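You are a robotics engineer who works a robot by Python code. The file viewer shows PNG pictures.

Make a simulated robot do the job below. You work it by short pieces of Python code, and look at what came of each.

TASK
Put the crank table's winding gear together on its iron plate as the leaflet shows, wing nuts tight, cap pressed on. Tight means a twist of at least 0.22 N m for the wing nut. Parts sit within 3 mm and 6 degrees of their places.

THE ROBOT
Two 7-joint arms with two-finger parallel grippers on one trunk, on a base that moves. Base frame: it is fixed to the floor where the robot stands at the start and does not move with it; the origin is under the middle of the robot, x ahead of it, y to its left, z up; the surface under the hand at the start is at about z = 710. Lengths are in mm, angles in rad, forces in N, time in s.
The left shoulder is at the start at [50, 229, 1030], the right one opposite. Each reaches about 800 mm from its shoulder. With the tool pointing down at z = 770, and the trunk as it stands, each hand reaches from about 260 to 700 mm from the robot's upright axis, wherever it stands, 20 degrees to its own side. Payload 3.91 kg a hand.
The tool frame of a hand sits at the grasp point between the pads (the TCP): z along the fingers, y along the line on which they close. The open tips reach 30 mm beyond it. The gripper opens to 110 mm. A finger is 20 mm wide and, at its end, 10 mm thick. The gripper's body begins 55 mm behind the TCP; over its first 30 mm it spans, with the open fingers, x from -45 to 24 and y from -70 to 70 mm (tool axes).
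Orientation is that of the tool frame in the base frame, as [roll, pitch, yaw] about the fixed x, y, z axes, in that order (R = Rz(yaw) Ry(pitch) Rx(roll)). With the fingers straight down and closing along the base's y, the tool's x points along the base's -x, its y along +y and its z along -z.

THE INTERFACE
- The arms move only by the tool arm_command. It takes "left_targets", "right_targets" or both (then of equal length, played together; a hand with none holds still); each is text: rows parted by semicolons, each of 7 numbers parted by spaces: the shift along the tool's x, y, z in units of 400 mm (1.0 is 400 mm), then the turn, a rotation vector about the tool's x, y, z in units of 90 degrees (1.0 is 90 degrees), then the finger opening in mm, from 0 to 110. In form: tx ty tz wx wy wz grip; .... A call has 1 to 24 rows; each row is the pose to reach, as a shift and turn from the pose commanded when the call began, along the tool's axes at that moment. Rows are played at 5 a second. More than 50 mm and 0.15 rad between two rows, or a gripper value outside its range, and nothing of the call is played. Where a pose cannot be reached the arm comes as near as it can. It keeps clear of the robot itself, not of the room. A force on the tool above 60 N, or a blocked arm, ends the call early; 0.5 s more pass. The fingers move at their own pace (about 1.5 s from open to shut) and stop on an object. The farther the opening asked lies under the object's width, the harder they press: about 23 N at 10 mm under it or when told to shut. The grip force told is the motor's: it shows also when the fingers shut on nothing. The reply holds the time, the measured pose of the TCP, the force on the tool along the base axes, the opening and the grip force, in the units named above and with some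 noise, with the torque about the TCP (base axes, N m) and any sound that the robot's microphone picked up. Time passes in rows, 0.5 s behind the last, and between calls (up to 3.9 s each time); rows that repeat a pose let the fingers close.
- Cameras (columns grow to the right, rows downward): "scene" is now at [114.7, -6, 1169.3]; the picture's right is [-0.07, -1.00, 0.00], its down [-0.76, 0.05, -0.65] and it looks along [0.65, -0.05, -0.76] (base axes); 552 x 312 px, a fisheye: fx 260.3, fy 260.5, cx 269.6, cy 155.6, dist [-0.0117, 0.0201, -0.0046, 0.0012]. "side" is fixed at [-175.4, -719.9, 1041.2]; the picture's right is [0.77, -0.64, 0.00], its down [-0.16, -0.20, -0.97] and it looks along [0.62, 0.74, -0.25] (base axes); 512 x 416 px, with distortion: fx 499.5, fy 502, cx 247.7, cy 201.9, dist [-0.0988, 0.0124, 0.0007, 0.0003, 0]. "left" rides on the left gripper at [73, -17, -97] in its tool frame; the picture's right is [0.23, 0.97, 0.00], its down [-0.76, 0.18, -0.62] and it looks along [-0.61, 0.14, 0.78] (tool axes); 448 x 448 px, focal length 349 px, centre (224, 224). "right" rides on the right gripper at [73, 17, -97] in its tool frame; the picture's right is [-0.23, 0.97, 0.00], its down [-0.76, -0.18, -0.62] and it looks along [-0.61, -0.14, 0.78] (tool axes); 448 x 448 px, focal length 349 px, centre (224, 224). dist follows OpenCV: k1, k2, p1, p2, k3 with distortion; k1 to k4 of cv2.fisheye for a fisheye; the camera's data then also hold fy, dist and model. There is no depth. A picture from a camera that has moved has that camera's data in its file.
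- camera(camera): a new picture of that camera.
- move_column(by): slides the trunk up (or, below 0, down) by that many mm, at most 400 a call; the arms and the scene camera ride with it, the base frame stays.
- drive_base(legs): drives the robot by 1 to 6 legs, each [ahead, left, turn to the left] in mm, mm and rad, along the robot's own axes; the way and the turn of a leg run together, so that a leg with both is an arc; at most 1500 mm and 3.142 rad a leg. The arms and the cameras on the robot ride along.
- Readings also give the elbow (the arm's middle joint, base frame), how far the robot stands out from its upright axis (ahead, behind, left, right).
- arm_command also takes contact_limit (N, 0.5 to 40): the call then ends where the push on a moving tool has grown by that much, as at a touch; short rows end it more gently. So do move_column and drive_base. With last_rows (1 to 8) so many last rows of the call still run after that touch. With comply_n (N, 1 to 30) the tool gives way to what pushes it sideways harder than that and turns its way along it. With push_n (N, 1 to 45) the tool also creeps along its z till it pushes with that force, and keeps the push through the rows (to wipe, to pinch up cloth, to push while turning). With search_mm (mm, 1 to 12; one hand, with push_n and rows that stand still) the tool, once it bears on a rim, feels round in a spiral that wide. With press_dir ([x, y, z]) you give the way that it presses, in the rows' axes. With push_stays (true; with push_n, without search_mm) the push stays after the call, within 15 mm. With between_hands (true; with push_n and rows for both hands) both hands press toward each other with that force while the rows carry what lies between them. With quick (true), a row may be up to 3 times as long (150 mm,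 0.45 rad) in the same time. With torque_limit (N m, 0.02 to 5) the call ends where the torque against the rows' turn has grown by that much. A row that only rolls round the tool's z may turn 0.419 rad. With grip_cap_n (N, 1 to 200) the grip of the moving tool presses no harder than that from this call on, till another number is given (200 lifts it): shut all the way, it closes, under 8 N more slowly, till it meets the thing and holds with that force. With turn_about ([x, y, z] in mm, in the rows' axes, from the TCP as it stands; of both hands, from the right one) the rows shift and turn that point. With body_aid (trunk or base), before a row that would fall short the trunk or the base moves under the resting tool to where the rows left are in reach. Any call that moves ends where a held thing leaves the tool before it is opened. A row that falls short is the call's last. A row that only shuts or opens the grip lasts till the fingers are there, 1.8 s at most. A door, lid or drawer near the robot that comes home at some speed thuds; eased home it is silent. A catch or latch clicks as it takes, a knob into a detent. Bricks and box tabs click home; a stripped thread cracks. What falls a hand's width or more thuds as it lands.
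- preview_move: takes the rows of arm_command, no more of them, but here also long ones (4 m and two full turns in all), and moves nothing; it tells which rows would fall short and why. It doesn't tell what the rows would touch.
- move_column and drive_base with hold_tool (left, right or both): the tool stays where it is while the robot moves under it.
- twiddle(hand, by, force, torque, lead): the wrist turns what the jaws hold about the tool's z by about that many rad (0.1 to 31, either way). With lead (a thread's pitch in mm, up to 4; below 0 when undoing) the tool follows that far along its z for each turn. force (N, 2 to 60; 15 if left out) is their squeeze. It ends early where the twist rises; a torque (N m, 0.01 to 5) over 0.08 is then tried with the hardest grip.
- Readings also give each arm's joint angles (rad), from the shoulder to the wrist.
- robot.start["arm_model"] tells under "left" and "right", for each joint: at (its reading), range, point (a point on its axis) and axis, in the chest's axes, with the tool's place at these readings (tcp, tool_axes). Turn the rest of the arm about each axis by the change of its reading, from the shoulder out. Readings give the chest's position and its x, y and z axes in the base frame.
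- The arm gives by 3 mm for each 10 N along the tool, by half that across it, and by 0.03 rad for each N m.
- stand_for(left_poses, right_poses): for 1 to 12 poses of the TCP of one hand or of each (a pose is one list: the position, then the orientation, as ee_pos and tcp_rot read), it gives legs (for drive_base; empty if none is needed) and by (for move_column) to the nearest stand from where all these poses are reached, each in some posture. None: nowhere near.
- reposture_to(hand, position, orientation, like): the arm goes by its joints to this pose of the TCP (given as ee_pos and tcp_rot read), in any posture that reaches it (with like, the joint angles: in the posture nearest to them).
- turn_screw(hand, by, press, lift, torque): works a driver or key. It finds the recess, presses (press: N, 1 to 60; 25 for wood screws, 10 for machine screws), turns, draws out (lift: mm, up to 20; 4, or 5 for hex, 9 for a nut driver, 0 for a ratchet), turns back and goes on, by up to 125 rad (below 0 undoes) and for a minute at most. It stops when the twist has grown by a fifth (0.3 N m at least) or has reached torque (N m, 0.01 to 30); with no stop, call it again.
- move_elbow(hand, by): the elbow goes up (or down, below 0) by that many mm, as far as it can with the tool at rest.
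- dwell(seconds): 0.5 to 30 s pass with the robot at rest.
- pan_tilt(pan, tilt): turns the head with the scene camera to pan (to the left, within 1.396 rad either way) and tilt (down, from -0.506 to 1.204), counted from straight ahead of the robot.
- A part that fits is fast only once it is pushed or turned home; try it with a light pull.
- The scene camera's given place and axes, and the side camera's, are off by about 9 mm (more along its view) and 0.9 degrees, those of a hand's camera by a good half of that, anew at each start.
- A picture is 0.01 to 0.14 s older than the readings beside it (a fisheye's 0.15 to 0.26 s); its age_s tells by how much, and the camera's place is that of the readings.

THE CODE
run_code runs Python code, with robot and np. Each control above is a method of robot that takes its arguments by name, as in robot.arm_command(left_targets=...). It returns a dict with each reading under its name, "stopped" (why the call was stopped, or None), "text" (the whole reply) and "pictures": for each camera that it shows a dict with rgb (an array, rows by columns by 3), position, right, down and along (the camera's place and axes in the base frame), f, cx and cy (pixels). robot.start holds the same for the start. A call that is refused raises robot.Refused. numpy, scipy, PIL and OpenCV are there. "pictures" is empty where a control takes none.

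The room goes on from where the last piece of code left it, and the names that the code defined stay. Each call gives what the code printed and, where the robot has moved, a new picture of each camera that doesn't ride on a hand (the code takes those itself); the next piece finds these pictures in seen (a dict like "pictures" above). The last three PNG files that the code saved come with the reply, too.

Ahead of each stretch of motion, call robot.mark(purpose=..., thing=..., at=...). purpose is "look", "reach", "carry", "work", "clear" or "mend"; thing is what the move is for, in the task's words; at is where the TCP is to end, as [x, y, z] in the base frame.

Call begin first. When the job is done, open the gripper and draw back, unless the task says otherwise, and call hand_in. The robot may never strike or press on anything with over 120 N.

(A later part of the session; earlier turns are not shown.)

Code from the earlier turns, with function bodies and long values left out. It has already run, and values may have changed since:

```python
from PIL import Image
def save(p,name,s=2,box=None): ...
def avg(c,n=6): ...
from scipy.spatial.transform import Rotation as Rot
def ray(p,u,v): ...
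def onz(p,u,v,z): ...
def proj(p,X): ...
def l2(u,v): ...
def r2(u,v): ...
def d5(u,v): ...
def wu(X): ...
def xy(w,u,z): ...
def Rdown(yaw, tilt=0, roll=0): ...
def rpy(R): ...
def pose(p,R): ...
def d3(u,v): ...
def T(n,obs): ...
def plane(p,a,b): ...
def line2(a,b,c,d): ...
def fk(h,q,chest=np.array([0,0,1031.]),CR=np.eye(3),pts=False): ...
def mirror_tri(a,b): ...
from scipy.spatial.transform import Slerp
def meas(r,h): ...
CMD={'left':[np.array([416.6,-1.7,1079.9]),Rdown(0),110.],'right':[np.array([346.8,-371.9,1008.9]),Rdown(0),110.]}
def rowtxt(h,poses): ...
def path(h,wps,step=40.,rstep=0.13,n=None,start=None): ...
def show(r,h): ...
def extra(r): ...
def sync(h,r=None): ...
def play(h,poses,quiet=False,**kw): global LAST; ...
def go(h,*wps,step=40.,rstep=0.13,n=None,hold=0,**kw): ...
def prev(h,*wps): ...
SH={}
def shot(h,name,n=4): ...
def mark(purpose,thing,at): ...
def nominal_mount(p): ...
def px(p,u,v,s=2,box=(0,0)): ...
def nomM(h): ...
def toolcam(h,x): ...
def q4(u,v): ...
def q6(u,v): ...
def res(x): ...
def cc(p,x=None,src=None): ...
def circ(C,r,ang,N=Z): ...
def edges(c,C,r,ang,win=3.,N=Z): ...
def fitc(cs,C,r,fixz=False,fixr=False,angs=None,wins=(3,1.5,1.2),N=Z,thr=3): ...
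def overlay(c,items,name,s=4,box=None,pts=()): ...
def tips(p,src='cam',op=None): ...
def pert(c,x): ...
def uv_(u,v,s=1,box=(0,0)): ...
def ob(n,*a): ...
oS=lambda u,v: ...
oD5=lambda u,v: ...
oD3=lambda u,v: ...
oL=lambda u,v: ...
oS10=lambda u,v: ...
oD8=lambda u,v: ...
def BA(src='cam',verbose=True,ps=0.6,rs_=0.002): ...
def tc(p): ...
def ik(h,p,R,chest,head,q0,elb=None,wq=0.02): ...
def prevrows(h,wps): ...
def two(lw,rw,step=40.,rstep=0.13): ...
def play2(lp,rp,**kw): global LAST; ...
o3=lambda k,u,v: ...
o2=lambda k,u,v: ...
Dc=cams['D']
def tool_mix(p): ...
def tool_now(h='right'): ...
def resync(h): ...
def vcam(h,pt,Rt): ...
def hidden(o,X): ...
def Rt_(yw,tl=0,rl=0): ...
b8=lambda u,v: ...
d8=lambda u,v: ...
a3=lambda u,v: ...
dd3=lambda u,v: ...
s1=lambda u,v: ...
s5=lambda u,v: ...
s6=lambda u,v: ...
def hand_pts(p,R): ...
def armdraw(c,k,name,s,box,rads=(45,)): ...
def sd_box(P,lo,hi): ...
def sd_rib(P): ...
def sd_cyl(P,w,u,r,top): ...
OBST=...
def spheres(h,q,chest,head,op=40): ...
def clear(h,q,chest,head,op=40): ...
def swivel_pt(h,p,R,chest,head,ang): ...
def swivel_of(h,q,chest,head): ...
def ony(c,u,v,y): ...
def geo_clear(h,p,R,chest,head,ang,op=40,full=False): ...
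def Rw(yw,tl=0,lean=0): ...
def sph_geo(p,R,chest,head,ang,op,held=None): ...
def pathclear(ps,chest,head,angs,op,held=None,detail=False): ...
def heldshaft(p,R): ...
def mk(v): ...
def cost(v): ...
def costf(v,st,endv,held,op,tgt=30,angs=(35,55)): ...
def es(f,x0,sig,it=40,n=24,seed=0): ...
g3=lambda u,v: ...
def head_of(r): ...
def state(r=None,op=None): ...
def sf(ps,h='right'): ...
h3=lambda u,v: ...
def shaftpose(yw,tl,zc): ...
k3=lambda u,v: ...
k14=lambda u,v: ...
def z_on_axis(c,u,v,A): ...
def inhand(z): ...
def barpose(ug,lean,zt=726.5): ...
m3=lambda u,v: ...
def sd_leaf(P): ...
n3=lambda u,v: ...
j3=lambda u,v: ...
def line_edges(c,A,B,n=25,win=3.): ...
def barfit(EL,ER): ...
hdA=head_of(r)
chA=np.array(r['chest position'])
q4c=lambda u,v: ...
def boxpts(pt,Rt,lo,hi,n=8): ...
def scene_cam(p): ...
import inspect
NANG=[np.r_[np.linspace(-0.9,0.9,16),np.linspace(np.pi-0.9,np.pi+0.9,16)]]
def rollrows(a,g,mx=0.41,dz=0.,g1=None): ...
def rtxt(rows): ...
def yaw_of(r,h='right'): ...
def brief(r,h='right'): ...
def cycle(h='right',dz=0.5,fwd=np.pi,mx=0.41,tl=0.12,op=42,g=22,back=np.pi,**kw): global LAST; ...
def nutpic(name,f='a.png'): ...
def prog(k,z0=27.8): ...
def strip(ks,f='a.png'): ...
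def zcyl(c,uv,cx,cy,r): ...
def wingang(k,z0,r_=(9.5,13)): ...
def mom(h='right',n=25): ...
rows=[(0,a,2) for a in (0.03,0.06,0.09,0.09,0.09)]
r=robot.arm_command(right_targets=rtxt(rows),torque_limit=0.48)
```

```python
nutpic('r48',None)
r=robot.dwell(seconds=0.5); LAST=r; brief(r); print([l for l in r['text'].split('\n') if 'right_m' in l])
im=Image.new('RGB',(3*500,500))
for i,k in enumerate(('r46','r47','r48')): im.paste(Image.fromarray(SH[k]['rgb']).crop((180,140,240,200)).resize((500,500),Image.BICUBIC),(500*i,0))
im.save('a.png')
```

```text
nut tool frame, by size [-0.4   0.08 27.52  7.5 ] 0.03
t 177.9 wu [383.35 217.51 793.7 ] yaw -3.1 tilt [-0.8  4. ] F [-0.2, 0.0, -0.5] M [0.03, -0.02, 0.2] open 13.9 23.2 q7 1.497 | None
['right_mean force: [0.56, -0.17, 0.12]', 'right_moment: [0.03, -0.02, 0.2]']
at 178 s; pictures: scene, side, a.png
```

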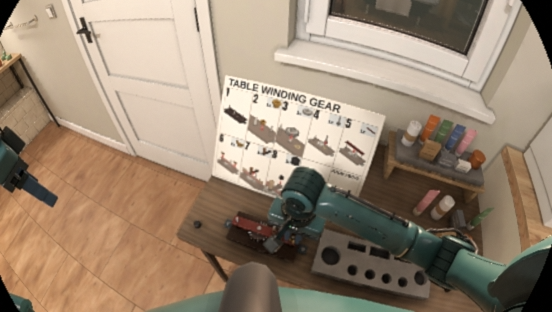

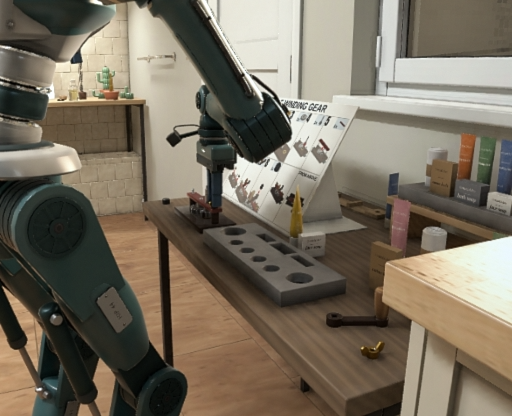

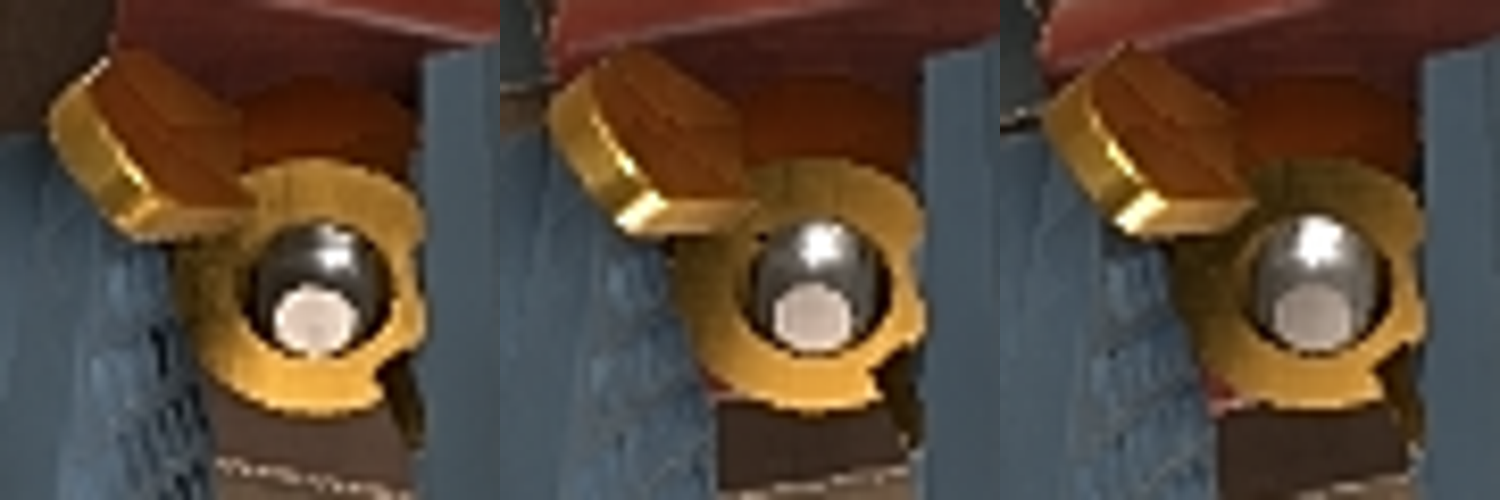

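```python
rows=[(0,0.035*(i+1),2) for i in range(18)]
r=robot.arm_command(right_targets=rtxt(rows),torque_limit=0.17); LAST=r; brief(r)
nutpic('r49','a.png')
```

```text
t 178.8 wu [383.45 217.54 793.7 ] yaw -4.2 tilt [1.2 3.4] F [0.5, 0.7, 0.9] M [0.04, -0.03, 0.02] open 13.7 23.2 q7 1.511 | stopped in row 3 (right hand): the torque grew by the amount asked; the commanded pose is now the measured one
nut tool frame, by size [-0.29  0.01 27.56  7.5 ] 0.031
at 179 s; pictures: scene, side, a.png
```

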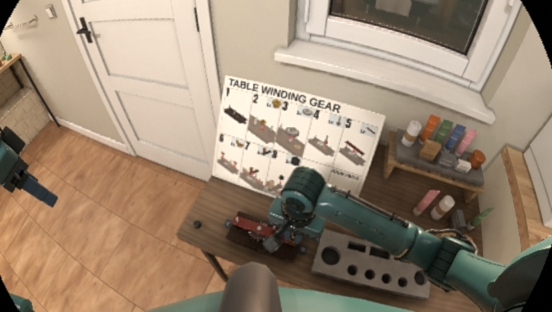

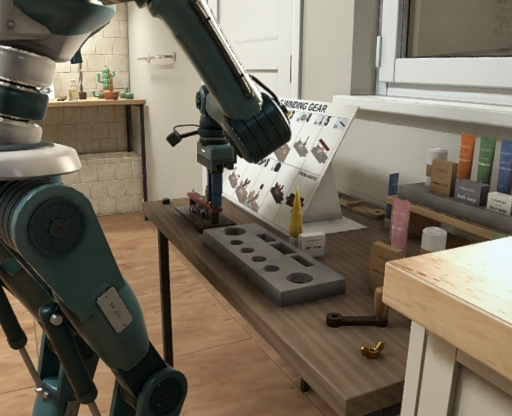

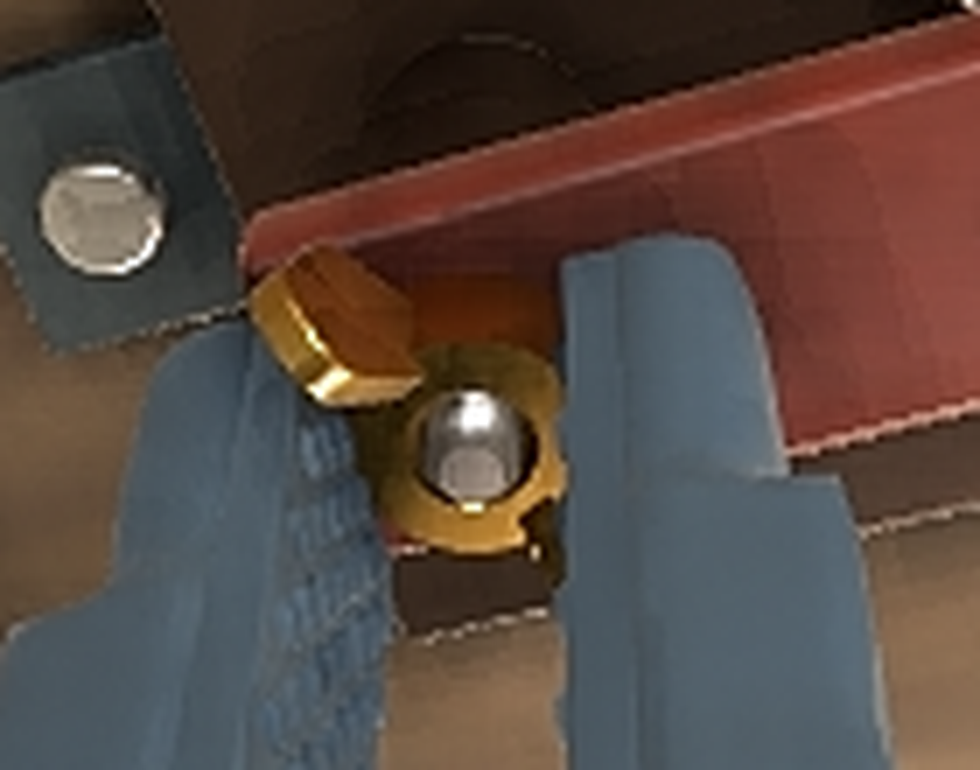

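```python
N2=np.array([273.1,-411.2,718.7])
for k,f_ in (('r1','a.png'),('r2','b.png')):
    c=cc(k); u0,v0=proj(c,N2); bx=(int(u0)-30,int(v0)-25,int(u0)+30,int(v0)+25); print(k,bx,wu(c['position']))
    overlay(c,[np.r_[N2,7.5]]+[[N2+[t,0,6] for t in np.linspace(-17,17,9)]],f_,12,bx)
save(SH['r2'],'c.png',2)
for u_ in (-380,-390,-400):
    print(u_,[round(float(OBST['counter'](np.array([[w_,u_,850.]]))[0])) for w_ in (200,300,367,450)])
```

```text
r1 (115, 64, 175, 114) [ 266.73 -297.2   986.52]
r2 (56, 119, 116, 169) [ 260.08 -301.15  889.07]
-380 [76, 12, 12, 12]
-390 [75, 2, 2, 2]
-400 [75, -8, -8, -8]
at 179 s; pictures: a.png, b.png, c.png
```

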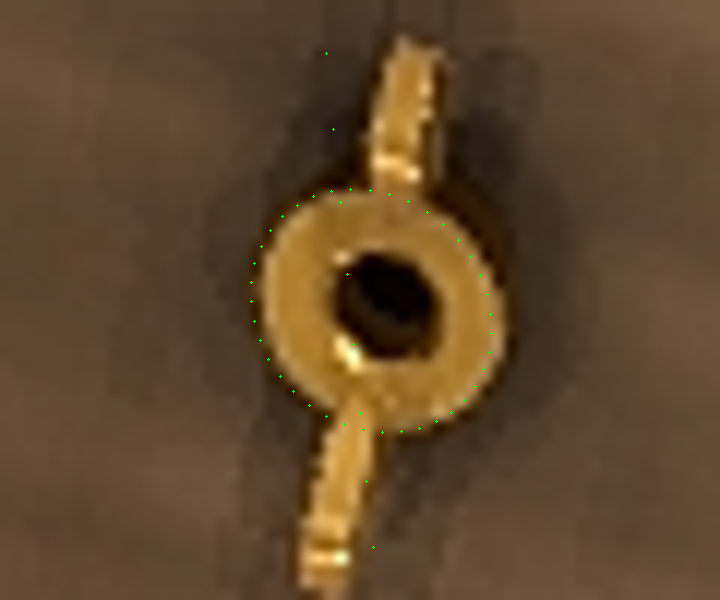

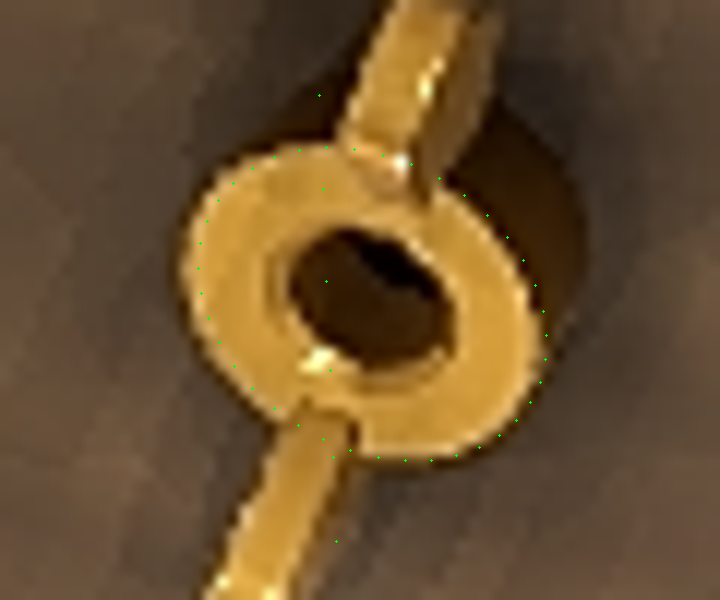

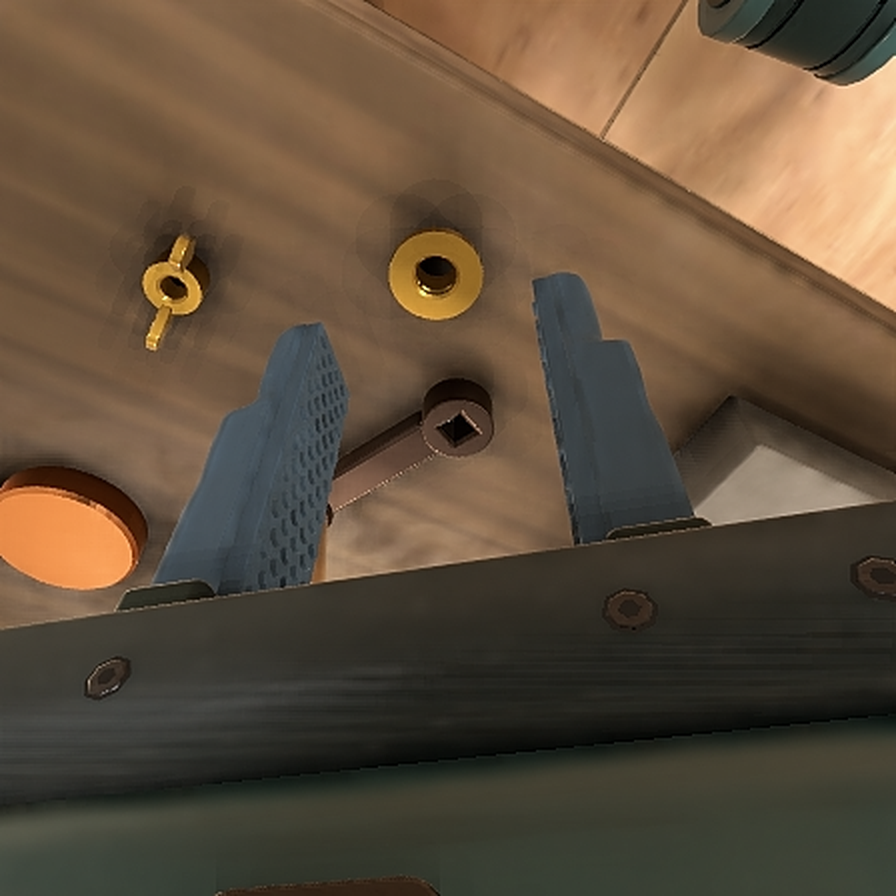

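```python
c=cc('r1')
a=onz(c,*uv_(410,45,12,(115,64)),724); b=onz(c,*uv_(322,585,12,(115,64)),724); d=wu(b)-wu(a); print(wu(a),wu(b),np.degrees(np.arctan2(d[1],d[0])))
c=cc('r2')
a=onz(c,*uv_(187,237,2),724); b=onz(c,*uv_(151,348,2),725); d=wu(b)-wu(a); print(wu(a),wu(b),np.degrees(np.arctan2(d[1],d[0])))
# counter overlay in scene and side
s=avg('scene',4); Sx_=scene_cam(s)
edge=[xy(w_,-392,895) for w_ in np.linspace(275,700,30)]+[xy(275,u_,895) for u_ in np.linspace(-392,-600,15)]
overlay(Sx_,[edge],'a.png',4,(400,120,552,312))
sd=dict(Dc); sd['rgb']=avg('side',4)['rgb']; overlay(sd,[edge],'b.png',3,(260,200,512,416))
save(SH['r1'],'c.png',2)
```

```text
[ 349.14 -329.42  724.  ] [ 383.41 -329.36  724.  ] 0.10697404149659931
[ 348.7  -329.16  724.  ] [ 383.66 -330.18  725.  ] -1.673721459563832
at 179 s; pictures: a.png, b.png, c.png
```

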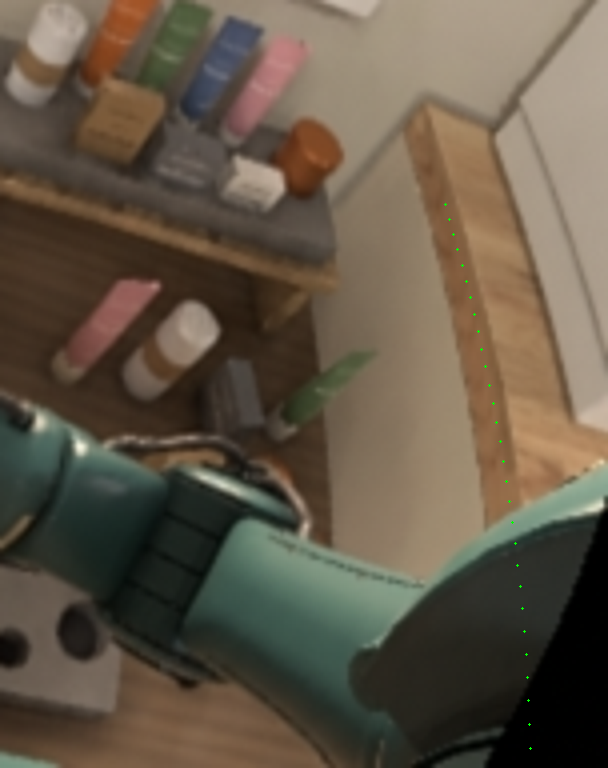

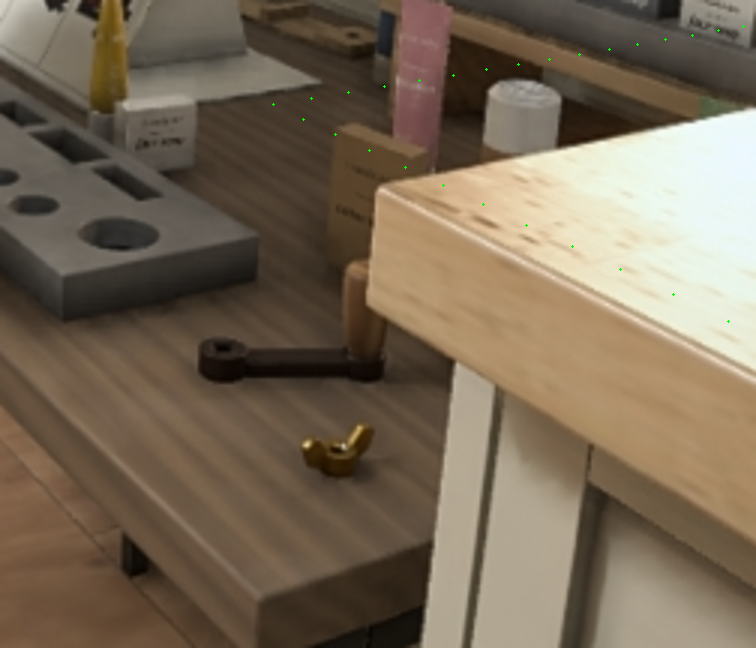

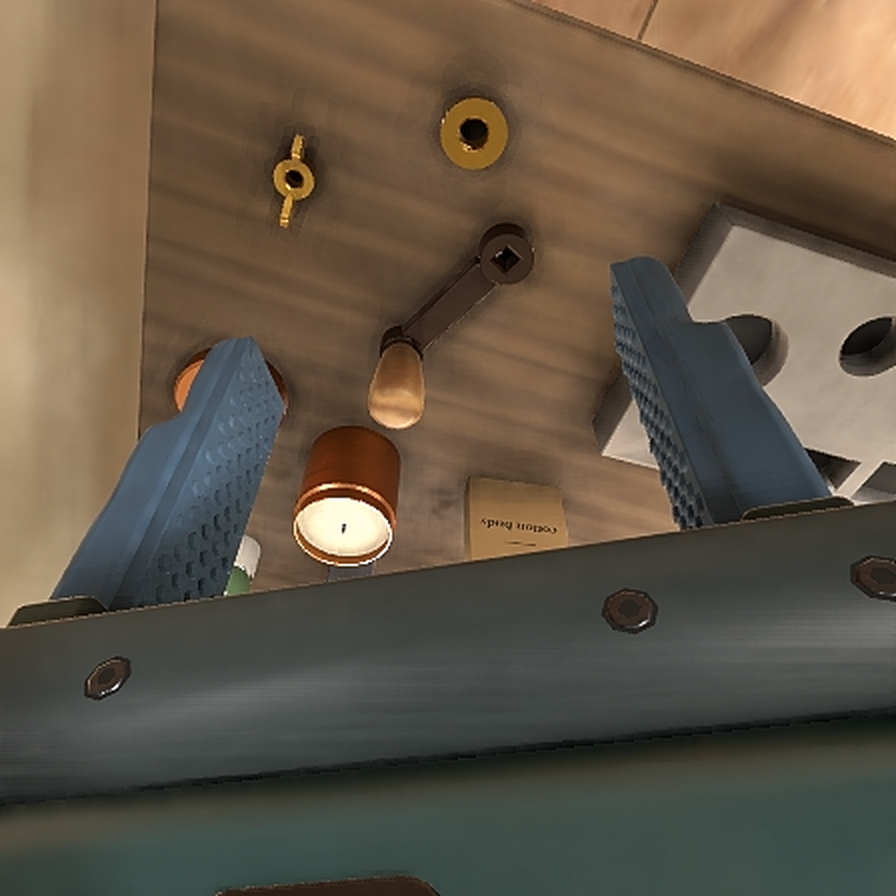

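```python
def pl(c,a,b):
    n=np.cross(ray(c,*a),ray(c,*b)); n/=np.linalg.norm(n); return n,n@np.array(c['position'])
n1,d1=pl(sd,uv_(382,185,3,(260,200)),uv_(756,111,3,(260,200)))
for uv in [(428,105),(470,260),(516,470)]:
    d=ray(Sx_,*uv_(*uv,4,(400,120))); o=np.array(Sx_['position']); t=(d1-n1@o)/(n1@d); print(wu(o+d*t))
n2,d2=pl(Sx_,uv_(428,105,4,(400,120)),uv_(516,470,4,(400,120)))
for uv in [(380,187),(368,303)]:
    d=ray(sd,*uv_(*uv,3,(260,200))); o=np.array(sd['position']); t=(d2-n2@o)/(n2@d); print('corner',wu(o+d*t))
c=cc('r1')
for uv in [(156,10),(140,420)]: print('table edge',wu(onz(c,*uv_(*uv,2),710)))
```

```text
[ 842.4  -435.25  877.97]
[ 670.81 -428.75  876.3 ]
[ 488.82 -428.01  877.59]
corner [ 291.16 -424.37  877.06]
corner [ 266.52 -450.8   856.32]
table edge [ 328.04 -383.86  710.  ]
table edge [ 509.57 -383.73  710.  ]
at 179 s; pictures: none, as the robot has not moved
```

```python
OBST['counter']=lambda X:sd_box(X,np.array([280,-900,0.]),np.array([900,-420,882.])) 
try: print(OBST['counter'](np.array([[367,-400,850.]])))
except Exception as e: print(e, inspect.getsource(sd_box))
resync('right'); CMD['right'][2]=2
p0,R0=CMD['right'][0].copy(),CMD['right'][1].copy()
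RN2=Rw(-90.5)
wps=[(p0+[0,0,32],R0,34),(xy(378,120,845),Rw(-16),40),(xy(362,-200,832),Rw(-72),46),(xy(366.7,-329.6,785),RN2,46)]
ps=path('right',wps,step=42,rstep=0.14,start=[p0,R0,28]); print(len(ps))
print(pathclear(ps,chA,hdA,(-50,-10,20),46,None,True))
r=robot.preview_move(right_targets=rtxt([(0,0,28)])+'; '+rowtxt('right',ps)); print(r['text'][:600])
q=np.array(LAST['right_joint angles'])
for p_,R_,_ in ps: q,e,pp=ik('right',p_,R_,chA,hdA,q)
print(np.round(q,2),e,wu(pp[3]),swivel_of('right',q,chA,hdA))
```

```text
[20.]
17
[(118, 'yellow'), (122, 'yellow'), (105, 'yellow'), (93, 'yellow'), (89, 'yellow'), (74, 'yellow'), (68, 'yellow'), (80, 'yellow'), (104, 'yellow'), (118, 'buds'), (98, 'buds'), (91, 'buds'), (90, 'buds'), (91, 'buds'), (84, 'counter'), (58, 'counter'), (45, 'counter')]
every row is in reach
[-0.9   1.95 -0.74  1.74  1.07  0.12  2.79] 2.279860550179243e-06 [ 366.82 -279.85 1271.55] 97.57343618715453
at 179 s; pictures: scene, side
```

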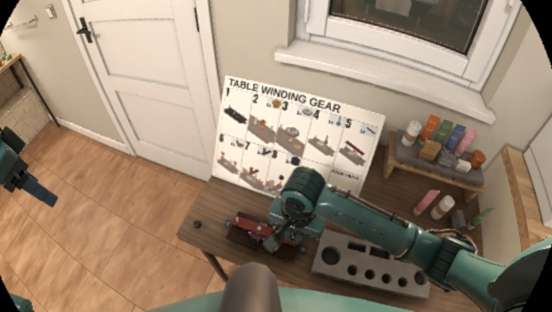

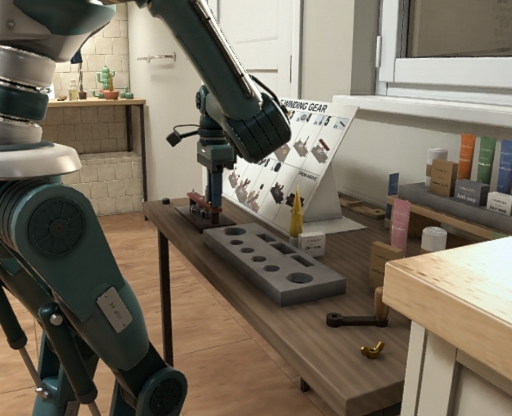

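```python
for sw_ in (-75,-50,-25,0,30,60,90): print(sw_,min(pathclear(ps,chA,hdA,(sw_,),46,None,True)))
cl=min(pathclear(ps,chA,hdA,(-60,-30,0,30,60),46,None,True))
assert cl[0]>25
mark('clear','wing nut',p0+[0,0,32])
r=play('right',[(p0,R0,28)]+ps[:2]) if False else None
mark('reach','wing nut',xy(366.7,-329.6,746))
r=play('right',[(p0,R0,28)]+ps); state()
p=shot('right','r50',6); save(p,'a.png',2)
```

```text
-75 (45, 'counter')
-50 (45, 'counter')
-25 (45, 'counter')
0 (45, 'counter')
30 (45, 'counter')
60 (45, 'counter')
90 (45, 'counter')
t 183.4 stopped None | pos [ 271.8 -409.2  784.8] wu [ 365.6  -328.11  784.8 ] err [-0.69  1.72 -0.2 ] rot err [-0.7 -2.5 -4. ] | F [-0.1, -0.8, 0.5] M [0.02, 0.01, 0.0] open 44.7 grip 0.1 | q [-0.922, 1.963, -0.742, 1.752, 1.176, 0.138, 2.691] elbow wu [ 366.74 -277.82 1272.3 ] chest [60.3, 129.5, 1218.7]
   >> right joints allow a turn about the tool's z of: [0.524, -6.283]
   >> stops so far: 3
   axis [  25.96  140.47 1218.7 ] phi 24.2 swivel 99 clear [(47, 'counter', 8), (123, 'buds', 18), (148, 'green', 8)]
at 183 s; pictures: scene, side, a.png
```

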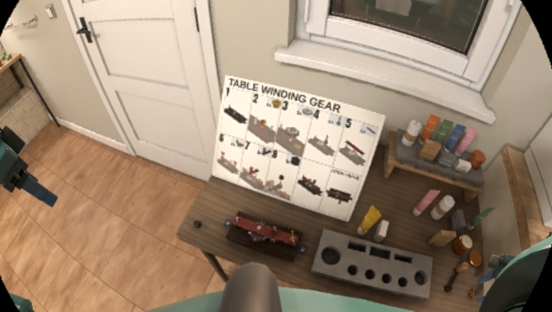

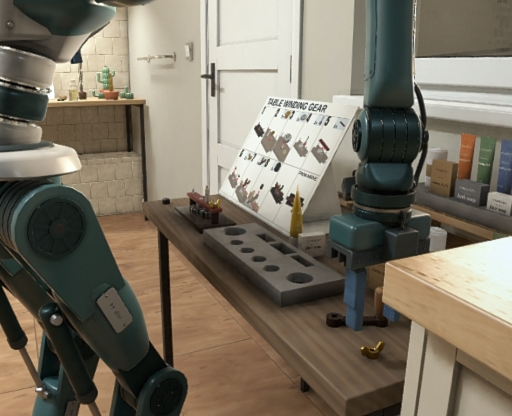

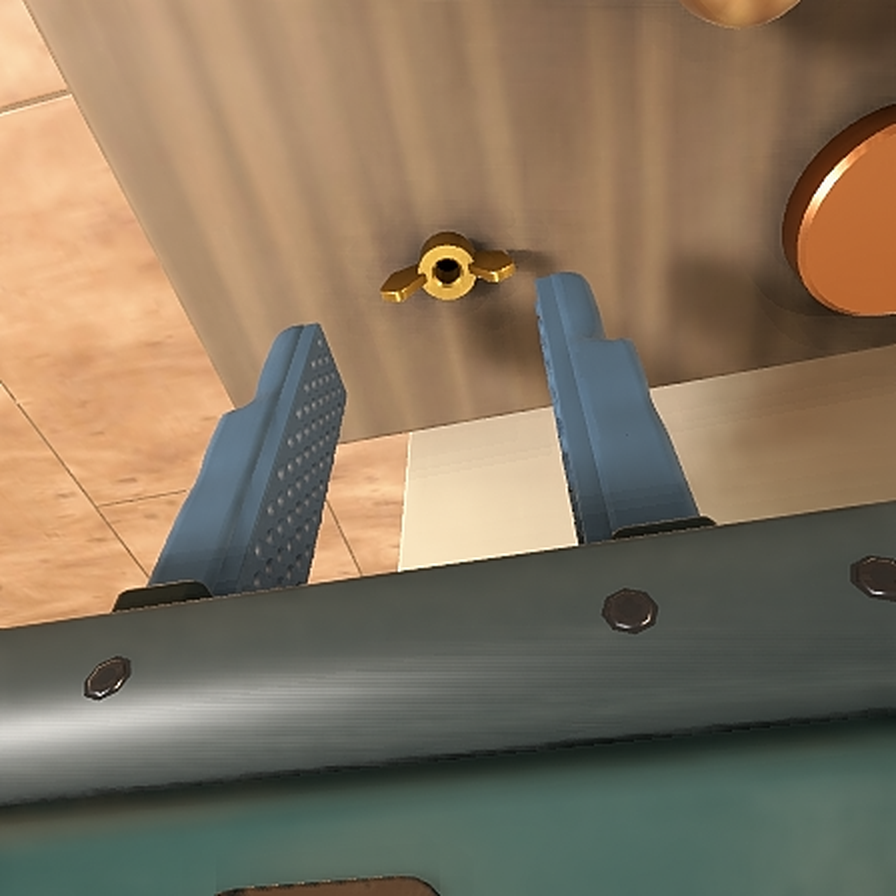

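```python
ct=tc('r50'); pt,Rt=tool_mix(SH['r50'])
xs,e=fitc([ct],[0,1.5,66],7.5,fixr=True,wins=(3,1.5,1.0),angs=NANG); print('by size',xs,e)
xz,e=fitc([ct],[0,1.5,pt[2]-718.7],7.5,fixz=True,wins=(3,1.5,1.0),angs=NANG); print('by z',xz,e)
a=onz(ct,*uv_(383,295,2),xz[2]-5); b=onz(ct,*uv_(514,269,2),xz[2]-5); print(a,b,np.degrees(np.arctan2((b-a)[0],(b-a)[1])))
des=pt+Rt@xz[:3]; print(wu(des),wu(pt),wu(CMD['right'][0]))
overlay(ct,[xz],'a.png',10,(178,100,268,165))
```

```text
by size [-1.3   2.05 66.21  7.5 ] 0.007055151470205079
by z [-1.16  2.1  65.9   7.49] 0.0036802542690311402
[ -1.36 -14.7   60.9 ] [-1.54 19.18 60.9 ] -0.29954048196073546
[ 368.25 -329.56  718.71] [ 366.03 -328.32  784.6 ] [ 366.7 -329.6  785. ]
at 183 s; pictures: a.png
```

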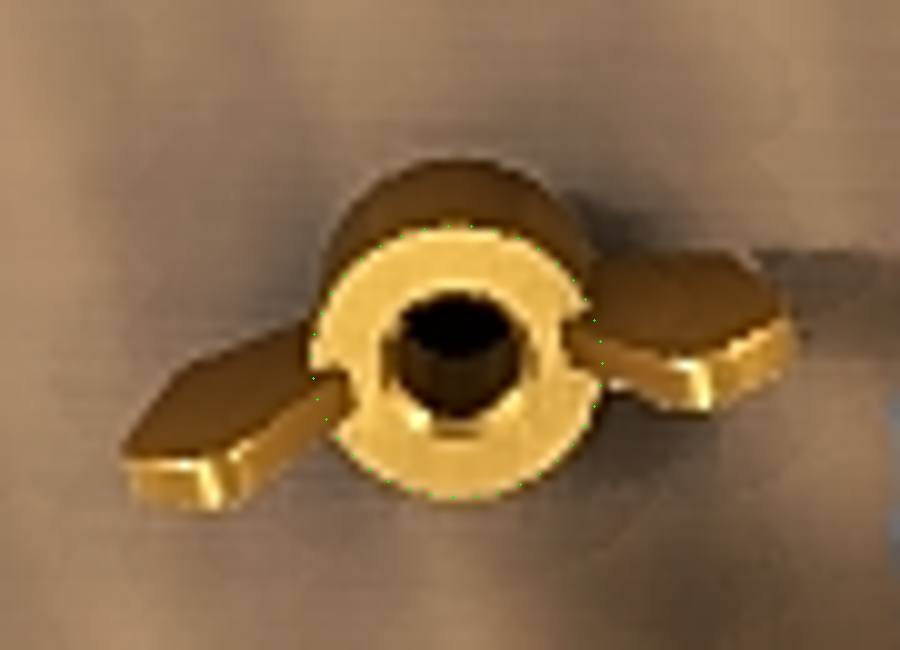

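```python
r=go('right',(xy(368.6,-330.4,746.2),RN2,44),step=14,contact_limit=5)
x=nutpic('r51','a.png')
```

```text
t 185.4 stopped None | pos [ 273.1 -412.8  746.8] wu [ 367.76 -331.27  746.8 ] err [-1.03 -0.63  0.6 ] rot err [-1.1 -0.3 -4. ] | F [0.0, 0.0, -0.2] M [-0.01, 0.0, 0.01] open 44.7 grip 0.0 | q [-1.148, 1.868, -0.487, 1.639, 0.998, 0.094, 2.841] elbow wu [ 363.43 -287.77 1235.5 ] chest [59.6, 129.5, 1217.0]
   >> right joints allow a turn about the tool's z of: [0.175, -6.283]
   >> stops so far: 3
nut tool frame, by size [ 1.95  0.64 27.77  7.5 ] 0.0
at 185 s; pictures: scene, side, a.png
```

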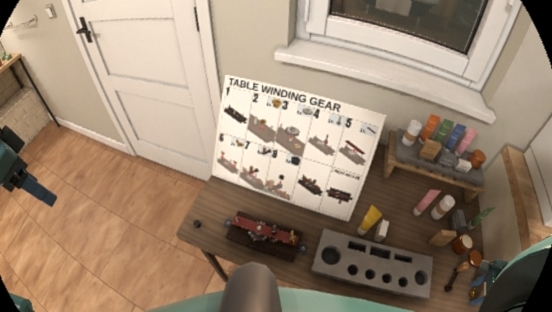

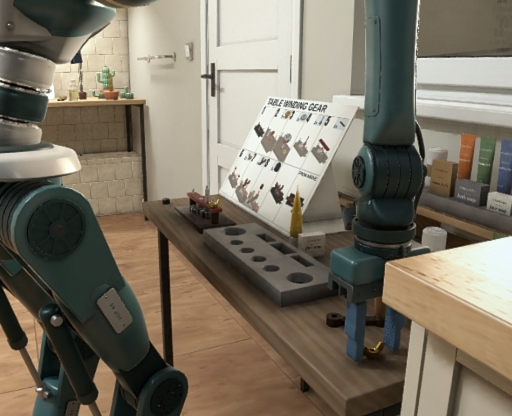

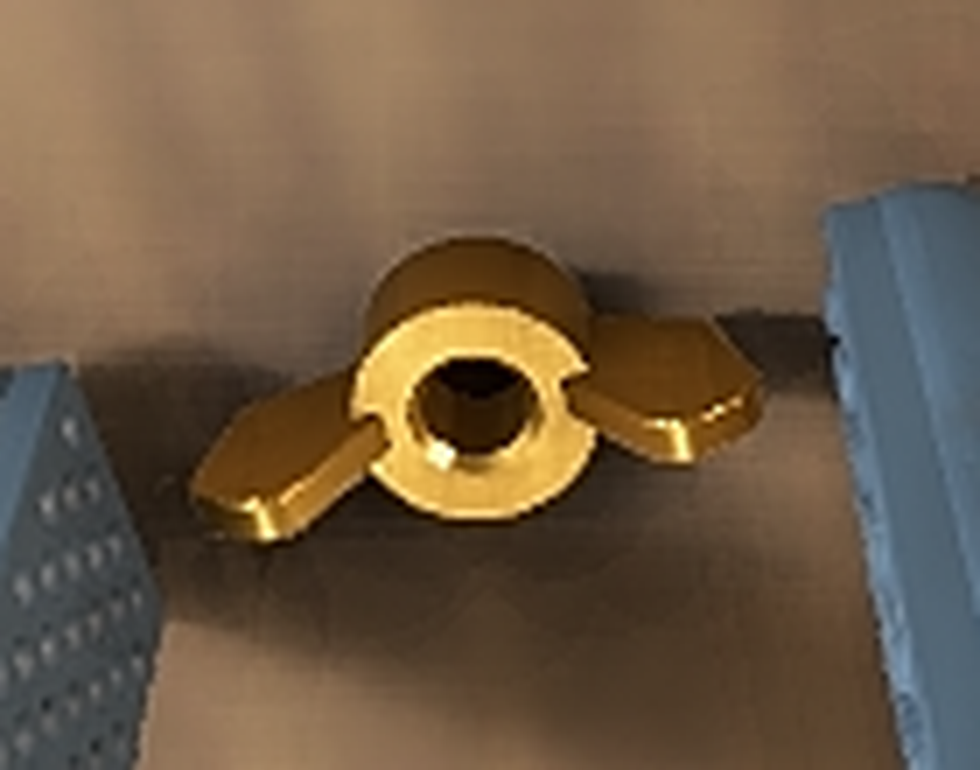

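```python
p0=CMD['right'][0]+RN2@np.array([1.8,0.4,0])
r=play('right',[(p0,RN2,41),(p0,RN2,38),(p0,RN2,22)])
x=nutpic('r52','a.png')
```

```text
t 186.5 stopped None | pos [ 273.6 -410.5  746.3] wu [ 367.67 -328.92  746.3 ] err [-1.39  0.03  0.1 ] rot err [-1.6 -2.2 -4. ] | F [-0.1, 0.4, 0.0] M [-0.02, 0.0, 0.02] open 33.7 grip 22.9 | q [-1.15, 1.864, -0.476, 1.642, 1.0, 0.084, 2.84] elbow wu [ 361.35 -288.93 1232.5 ] chest [59.7, 129.6, 1217.1]
   >> right joints allow a turn about the tool's z of: [0.175, -6.283]
   >> stops so far: 3
nut tool frame, by size [-0.47  0.07 26.71  7.5 ] 0.004
at 187 s; pictures: scene, side, a.png
```

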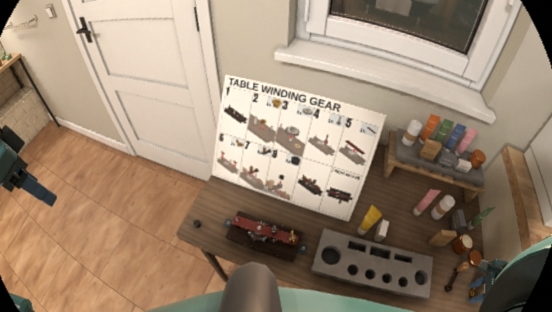

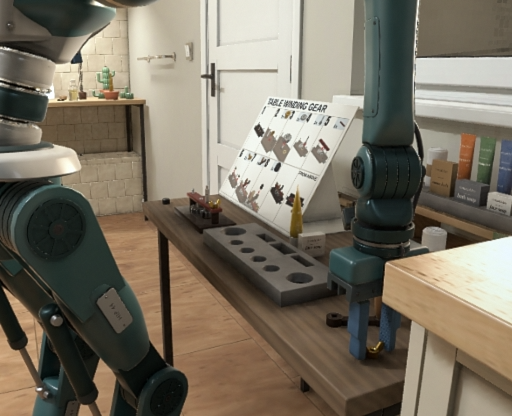

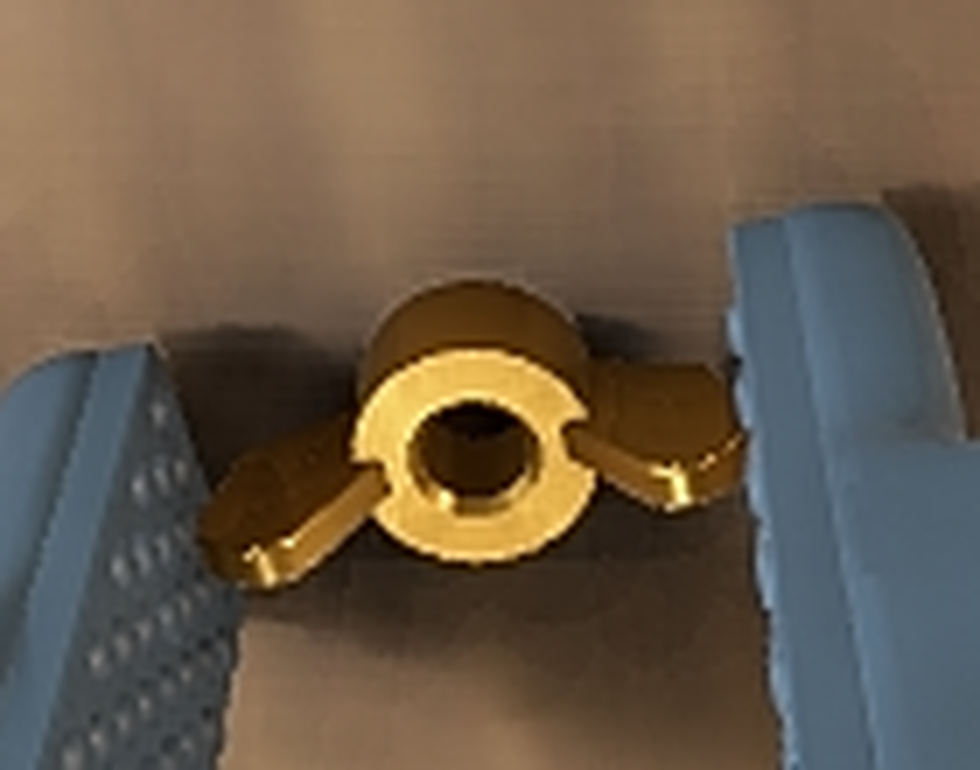

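```python
def sim(ps,q0=None,sub=2,verbose=True,op=34,h='right'):
    q=np.array(LAST[h+'_joint angles'] if q0 is None else q0); pr=(CMD[h][0],CMD[h][1]); out=[]
    for p_,R_,_ in ps:
        sl=Slerp([0,1],Rot.from_matrix([pr[1],R_])); qa=q.copy()
        for t in np.linspace(0,1,sub+1)[1:]:
            q,e,pp=ik(h,pr[0]+(p_-pr[0])*t,sl(t).as_matrix(),chA,hdA,q)
        pr=(p_,R_); out.append(q)
        if verbose: print(np.round(wu(p_)),np.round(q,2),'dq %.2f'%np.abs(q-qa).max(),'e %.1f'%e,'sw %d'%swivel_of(h,q,chA,hdA),clear(h,q,chA,hdA,op)[0][:2] if h=='right' else '')
    return out
p0=CMD['right'][0].copy()
wps=[(p0+[0,0,42],Rw(-88),22),(xy(362,-240,842),Rw(-55),22),(xy(366,0,856),Rw(30),22),(xy(378,250,856),Rw(125),22),(xy(384,359.7,826),Rw(175),22)]
ps=path('right',wps,step=40,rstep=0.145); print(len(ps))
_=sim(ps)
```

```text
35
[ 369. -329.  764.] [-1.04  1.9  -0.6   1.69  1.02  0.1   2.82] dq 0.12 e 0.0 sw 96 (46, 'counter')
[ 369. -328.  792.] [-0.87  1.97 -0.77  1.76  1.03  0.13  2.76] dq 0.18 e 0.0 sw 97 (44, 'counter')
[ 368. -316.  811.] [-0.72  2.01 -0.87  1.85  0.99  0.09  2.65] dq 0.15 e 0.0 sw 95 (49, 'counter')
[ 366. -292.  827.] [-0.58  2.03 -0.94  1.95  0.92 -0.    2.56] dq 0.14 e 0.0 sw 89 (68, 'counter')
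[ 363. -263.  837.] [-0.5   2.05 -0.94  2.06  0.84 -0.1   2.51] dq 0.10 e 0.0 sw 84 (94, 'counter')
[ 362. -238.  842.] [-0.48  2.06 -0.9   2.13  0.78 -0.18  2.47] dq 0.08 e 0.0 sw 81 (101, 'buds')
[ 361. -215.  845.] [-0.51  2.06 -0.83  2.19  0.73 -0.24  2.41] dq 0.07 e 0.0 sw 78 (104, 'buds')
[ 361. -192.  847.] [-0.56  2.07 -0.74  2.23  0.7  -0.3   2.35] dq 0.09 e 0.0 sw 75 (107, 'buds')
[ 361. -169.  849.] [-0.62  2.08 -0.63  2.28  0.68 -0.36  2.28] dq 0.11 e 0.0 sw 73 (110, 'buds')
[ 361. -146.  851.] [-0.71  2.1  -0.51  2.31  0.67 -0.41  2.22] dq 0.12 e 0.0 sw 71 (118, 'buds')
[ 362. -123.  852.] [-0.8   2.14 -0.38  2.34  0.67 -0.46  2.16] dq 0.13 e 0.0 sw 68 (126, 'buds')
[ 362. -100.  854.] [-0.89  2.2  -0.26  2.36  0.67 -0.49  2.12] dq 0.12 e 0.0 sw 67 (125, 'yellow')
[363. -77. 855.] [-0.98  2.27 -0.15  2.37  0.66 -0.51  2.08] dq 0.11 e 0.0 sw 66 (115, 'yellow')
[364. -54. 855.] [-1.04  2.36 -0.06  2.38  0.67 -0.52  2.05] dq 0.09 e 0.0 sw 66 (110, 'yellow')
[365. -31. 856.] [-1.08  2.46  0.02  2.37  0.68 -0.51  2.01] dq 0.10 e 0.0 sw 66 (107, 'yellow')
[366.  -8. 856.] [-1.11  2.56  0.08  2.36  0.71 -0.5   1.94] dq 0.09 e 0.0 sw 65 (100, 'yellow')
[366.  14. 856.] [-1.14  2.56  0.18  2.35  0.83 -0.55  1.72] dq 0.22 e 1.8 sw 59 (85, 'yellow')
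[367.  36. 856.] [-1.14  2.56  0.25  2.33  0.95 -0.56  1.51] dq 0.22 e 9.8 sw 56 (74, 'yellow')
[368.  58. 856.] [-1.14  2.56  0.31  2.32  1.04 -0.57  1.3 ] dq 0.21 e 18.7 sw 52 (67, 'yellow')
[369.  80. 856.] [-1.14  2.56  0.37  2.3   1.12 -0.58  1.11] dq 0.20 e 28.3 sw 50 (66, 'yellow')
[370. 102. 856.] [-1.14  2.56  0.42  2.29  1.19 -0.58  0.92] dq 0.19 e 38.6 sw 47 (71, 'yellow')
[371. 124. 856.] [-1.14  2.56  0.46  2.27  1.25 -0.59  0.74] dq 0.18 e 49.5 sw 45 (77, 'yellow')
[372. 146. 856.] [-1.14  2.56  0.5   2.25  1.3  -0.59  0.56] dq 0.17 e 60.9 sw 44 (86, 'yellow')
[374. 167. 856.] [-1.14  2.56  0.54  2.24  1.34 -0.58  0.39] dq 0.17 e 72.5 sw 42 (98, 'yellow')
[375. 188. 856.] [-1.14  2.56  0.57  2.23  1.37 -0.58  0.23] dq 0.17 e 84.5 sw 41 (110, 'yellow')
[376. 209. 856.] [-1.14  2.56  0.6   2.21  1.4  -0.57  0.07] dq 0.16 e 96.6 sw 40 (124, 'yellow')
[377. 229. 856.] [-1.14  2.56  0.63  2.2   1.43 -0.57 -0.09] dq 0.16 e 108.9 sw 39 (138, 'yellow')
[378. 248. 856.] [-1.14  2.56  0.66  2.19  1.45 -0.56 -0.25] dq 0.16 e 121.1 sw 38 (150, 'yellow')
[379. 267. 855.] [-1.14  2.56  0.68  2.18  1.47 -0.55 -0.4 ] dq 0.15 e 133.9 sw 37 (155, 'yellow')
[380. 286. 852.] [-1.14  2.56  0.69  2.17  1.48 -0.54 -0.55] dq 0.15 e 147.9 sw 37 (158, 'yellow')
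[381. 304. 847.] [-1.14  2.56  0.7   2.16  1.49 -0.52 -0.7 ] dq 0.15 e 162.7 sw 36 (154, 'leaf')
[382. 322. 841.] [-1.14  2.56  0.7   2.15  1.49 -0.5  -0.85] dq 0.15 e 178.1 sw 36 (148, 'leaf')
[383. 339. 834.] [-1.14  2.56  0.71  2.15  1.5  -0.48 -0.99] dq 0.15 e 193.7 sw 36 (143, 'leaf')
[384. 353. 829.] [-1.14  2.56  0.71  2.14  1.5  -0.47 -1.12] dq 0.12 e 206.9 sw 36 (140, 'leaf')
[384. 360. 826.] [-1.14  2.56  0.71  2.14  1.5  -0.46 -1.18] dq 0.06 e 213.1 sw 36 (139, 'leaf')
at 187 s; pictures: none, as the robot has not moved
```

```python
def pv(ps,h='right'):
    k=int(np.ceil(len(ps)/24)); r=robot.preview_move(**{h+'_targets':rowtxt(h,ps[::-1][::k][::-1])}); return r['text'][:400]
print(pv(ps))
cands={}
for nm,(y1,y2,y3,zz,ww) in dict(a=(-75,-30,70,850,365),b=(-85,-45,40,845,365),c=(-70,-10,90,845,400),d=(-65,0,100,850,420),e=(-80,-30,60,835,390)).items():
    wps=[(p0+[0,0,42],Rw(-90),22),(xy(365,-230,835),Rw(y1),22),(xy(ww,0,zz),Rw(y2),22),(xy(385,250,853),Rw(y3),22),(xy(384,359.7,826),Rw(170),22)]
    ps_=path('right',wps,step=40,rstep=0.145); qs=sim(ps_,verbose=False); cands[nm]=ps_
    print(nm,len(ps_),np.round(qs[-1],2),np.round(np.min(qs,0),2),np.round(np.max(qs,0),2),pv(ps_))
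```

```text
right hand would fall short: row 10, 11, 12, 13, 14, 15, 16, 17, 18 (row 10: joint 1, 2 at its end (1 is at the shoulder); short by 34.0 mm and 0.209 rad; another posture of the arm reaches the last pose; with body_aid the robot looks for a place from which the rows are in reach)
a 36 [-1.14  2.56  0.71  2.14  1.5  -0.46 -1.09] [-1.14  1.81 -0.92  1.68  0.74 -0.8  -1.09] [-0.45  2.56  0.72  2.36  1.5   0.13  2.9 ] right hand would fall short: row 13, 14, 15, 16, 17, 18 (row 13: the arm would meet the robot's body; short by 10.0 mm and 2.67 rad; another posture of the arm reaches the last pose; with body_aid the robot looks for a place from which the rows are in reach)
b 38 [ 1.06  0.05 -1.56  1.32  1.08 -1.43 -1.25] [-1.04  0.05 -1.56  1.32  0.74 -1.8  -1.25] [ 1.06  2.01 -0.43  2.35  1.08  0.13  2.83] right hand would fall short: row 14, 15, 16, 17, 18, 19 (row 14: the arm would meet the robot's body; short by 8.0 mm and 2.74 rad; another posture of the arm reaches the last pose; with body_aid the robot looks for a place from which the rows are in reach)
c 35 [-1.14  2.56  0.71  2.14  1.5  -0.46 -1.09] [-1.14  1.9  -0.91  1.68  0.84 -0.59 -1.09] [-0.48  2.56  0.71  2.27  1.5   0.13  2.83] right hand would fall short: row 8, 9, 10, 11, 12, 13, 14, 15, 16, 17, 18 (row 8: joint 1, 2 at its end (1 is at the shoulder); short by 48.0 mm and 0.279 rad; another posture of the arm reaches the last pose; with body_aid the robot looks for a place from which the rows are in reach)
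d 34 [-1.14  2.56  0.71  2.14  1.5  -0.46 -1.09] [-1.14  1.91 -0.91  1.69  0.82 -0.57 -1.09] [-0.49  2.56  0.71  2.24  1.5   0.13  2.83] right hand would fall short: row 8, 9, 10, 11, 12, 13, 14, 15, 16, 17 (row 8: joint 1, 2 at its end (1 is at the shoulder); short by 38.0 mm and 0.227 rad; another posture of the arm reaches the last pose; with body_aid the robot looks for a place from which the rows are in reach)
e 36 [ 1.02  0.05 -1.51  1.32  1.03 -1.46 -1.26] [-1.04  0.05 -1.51  1.32  0.74 -1.78 -1.26] [ 1.02  2.01 -0.29  2.27  1.06  0.13  2.83] right hand would fall short: row 13, 14, 15, 16, 17, 18 (row 13: the arm would meet the robot's body; short by 11.0 mm and 2.723 rad; another posture of the arm reaches the last pose; with body_aid the robot looks for a place from which the rows are in reach)
at 187 s; pictures: scene, side
```

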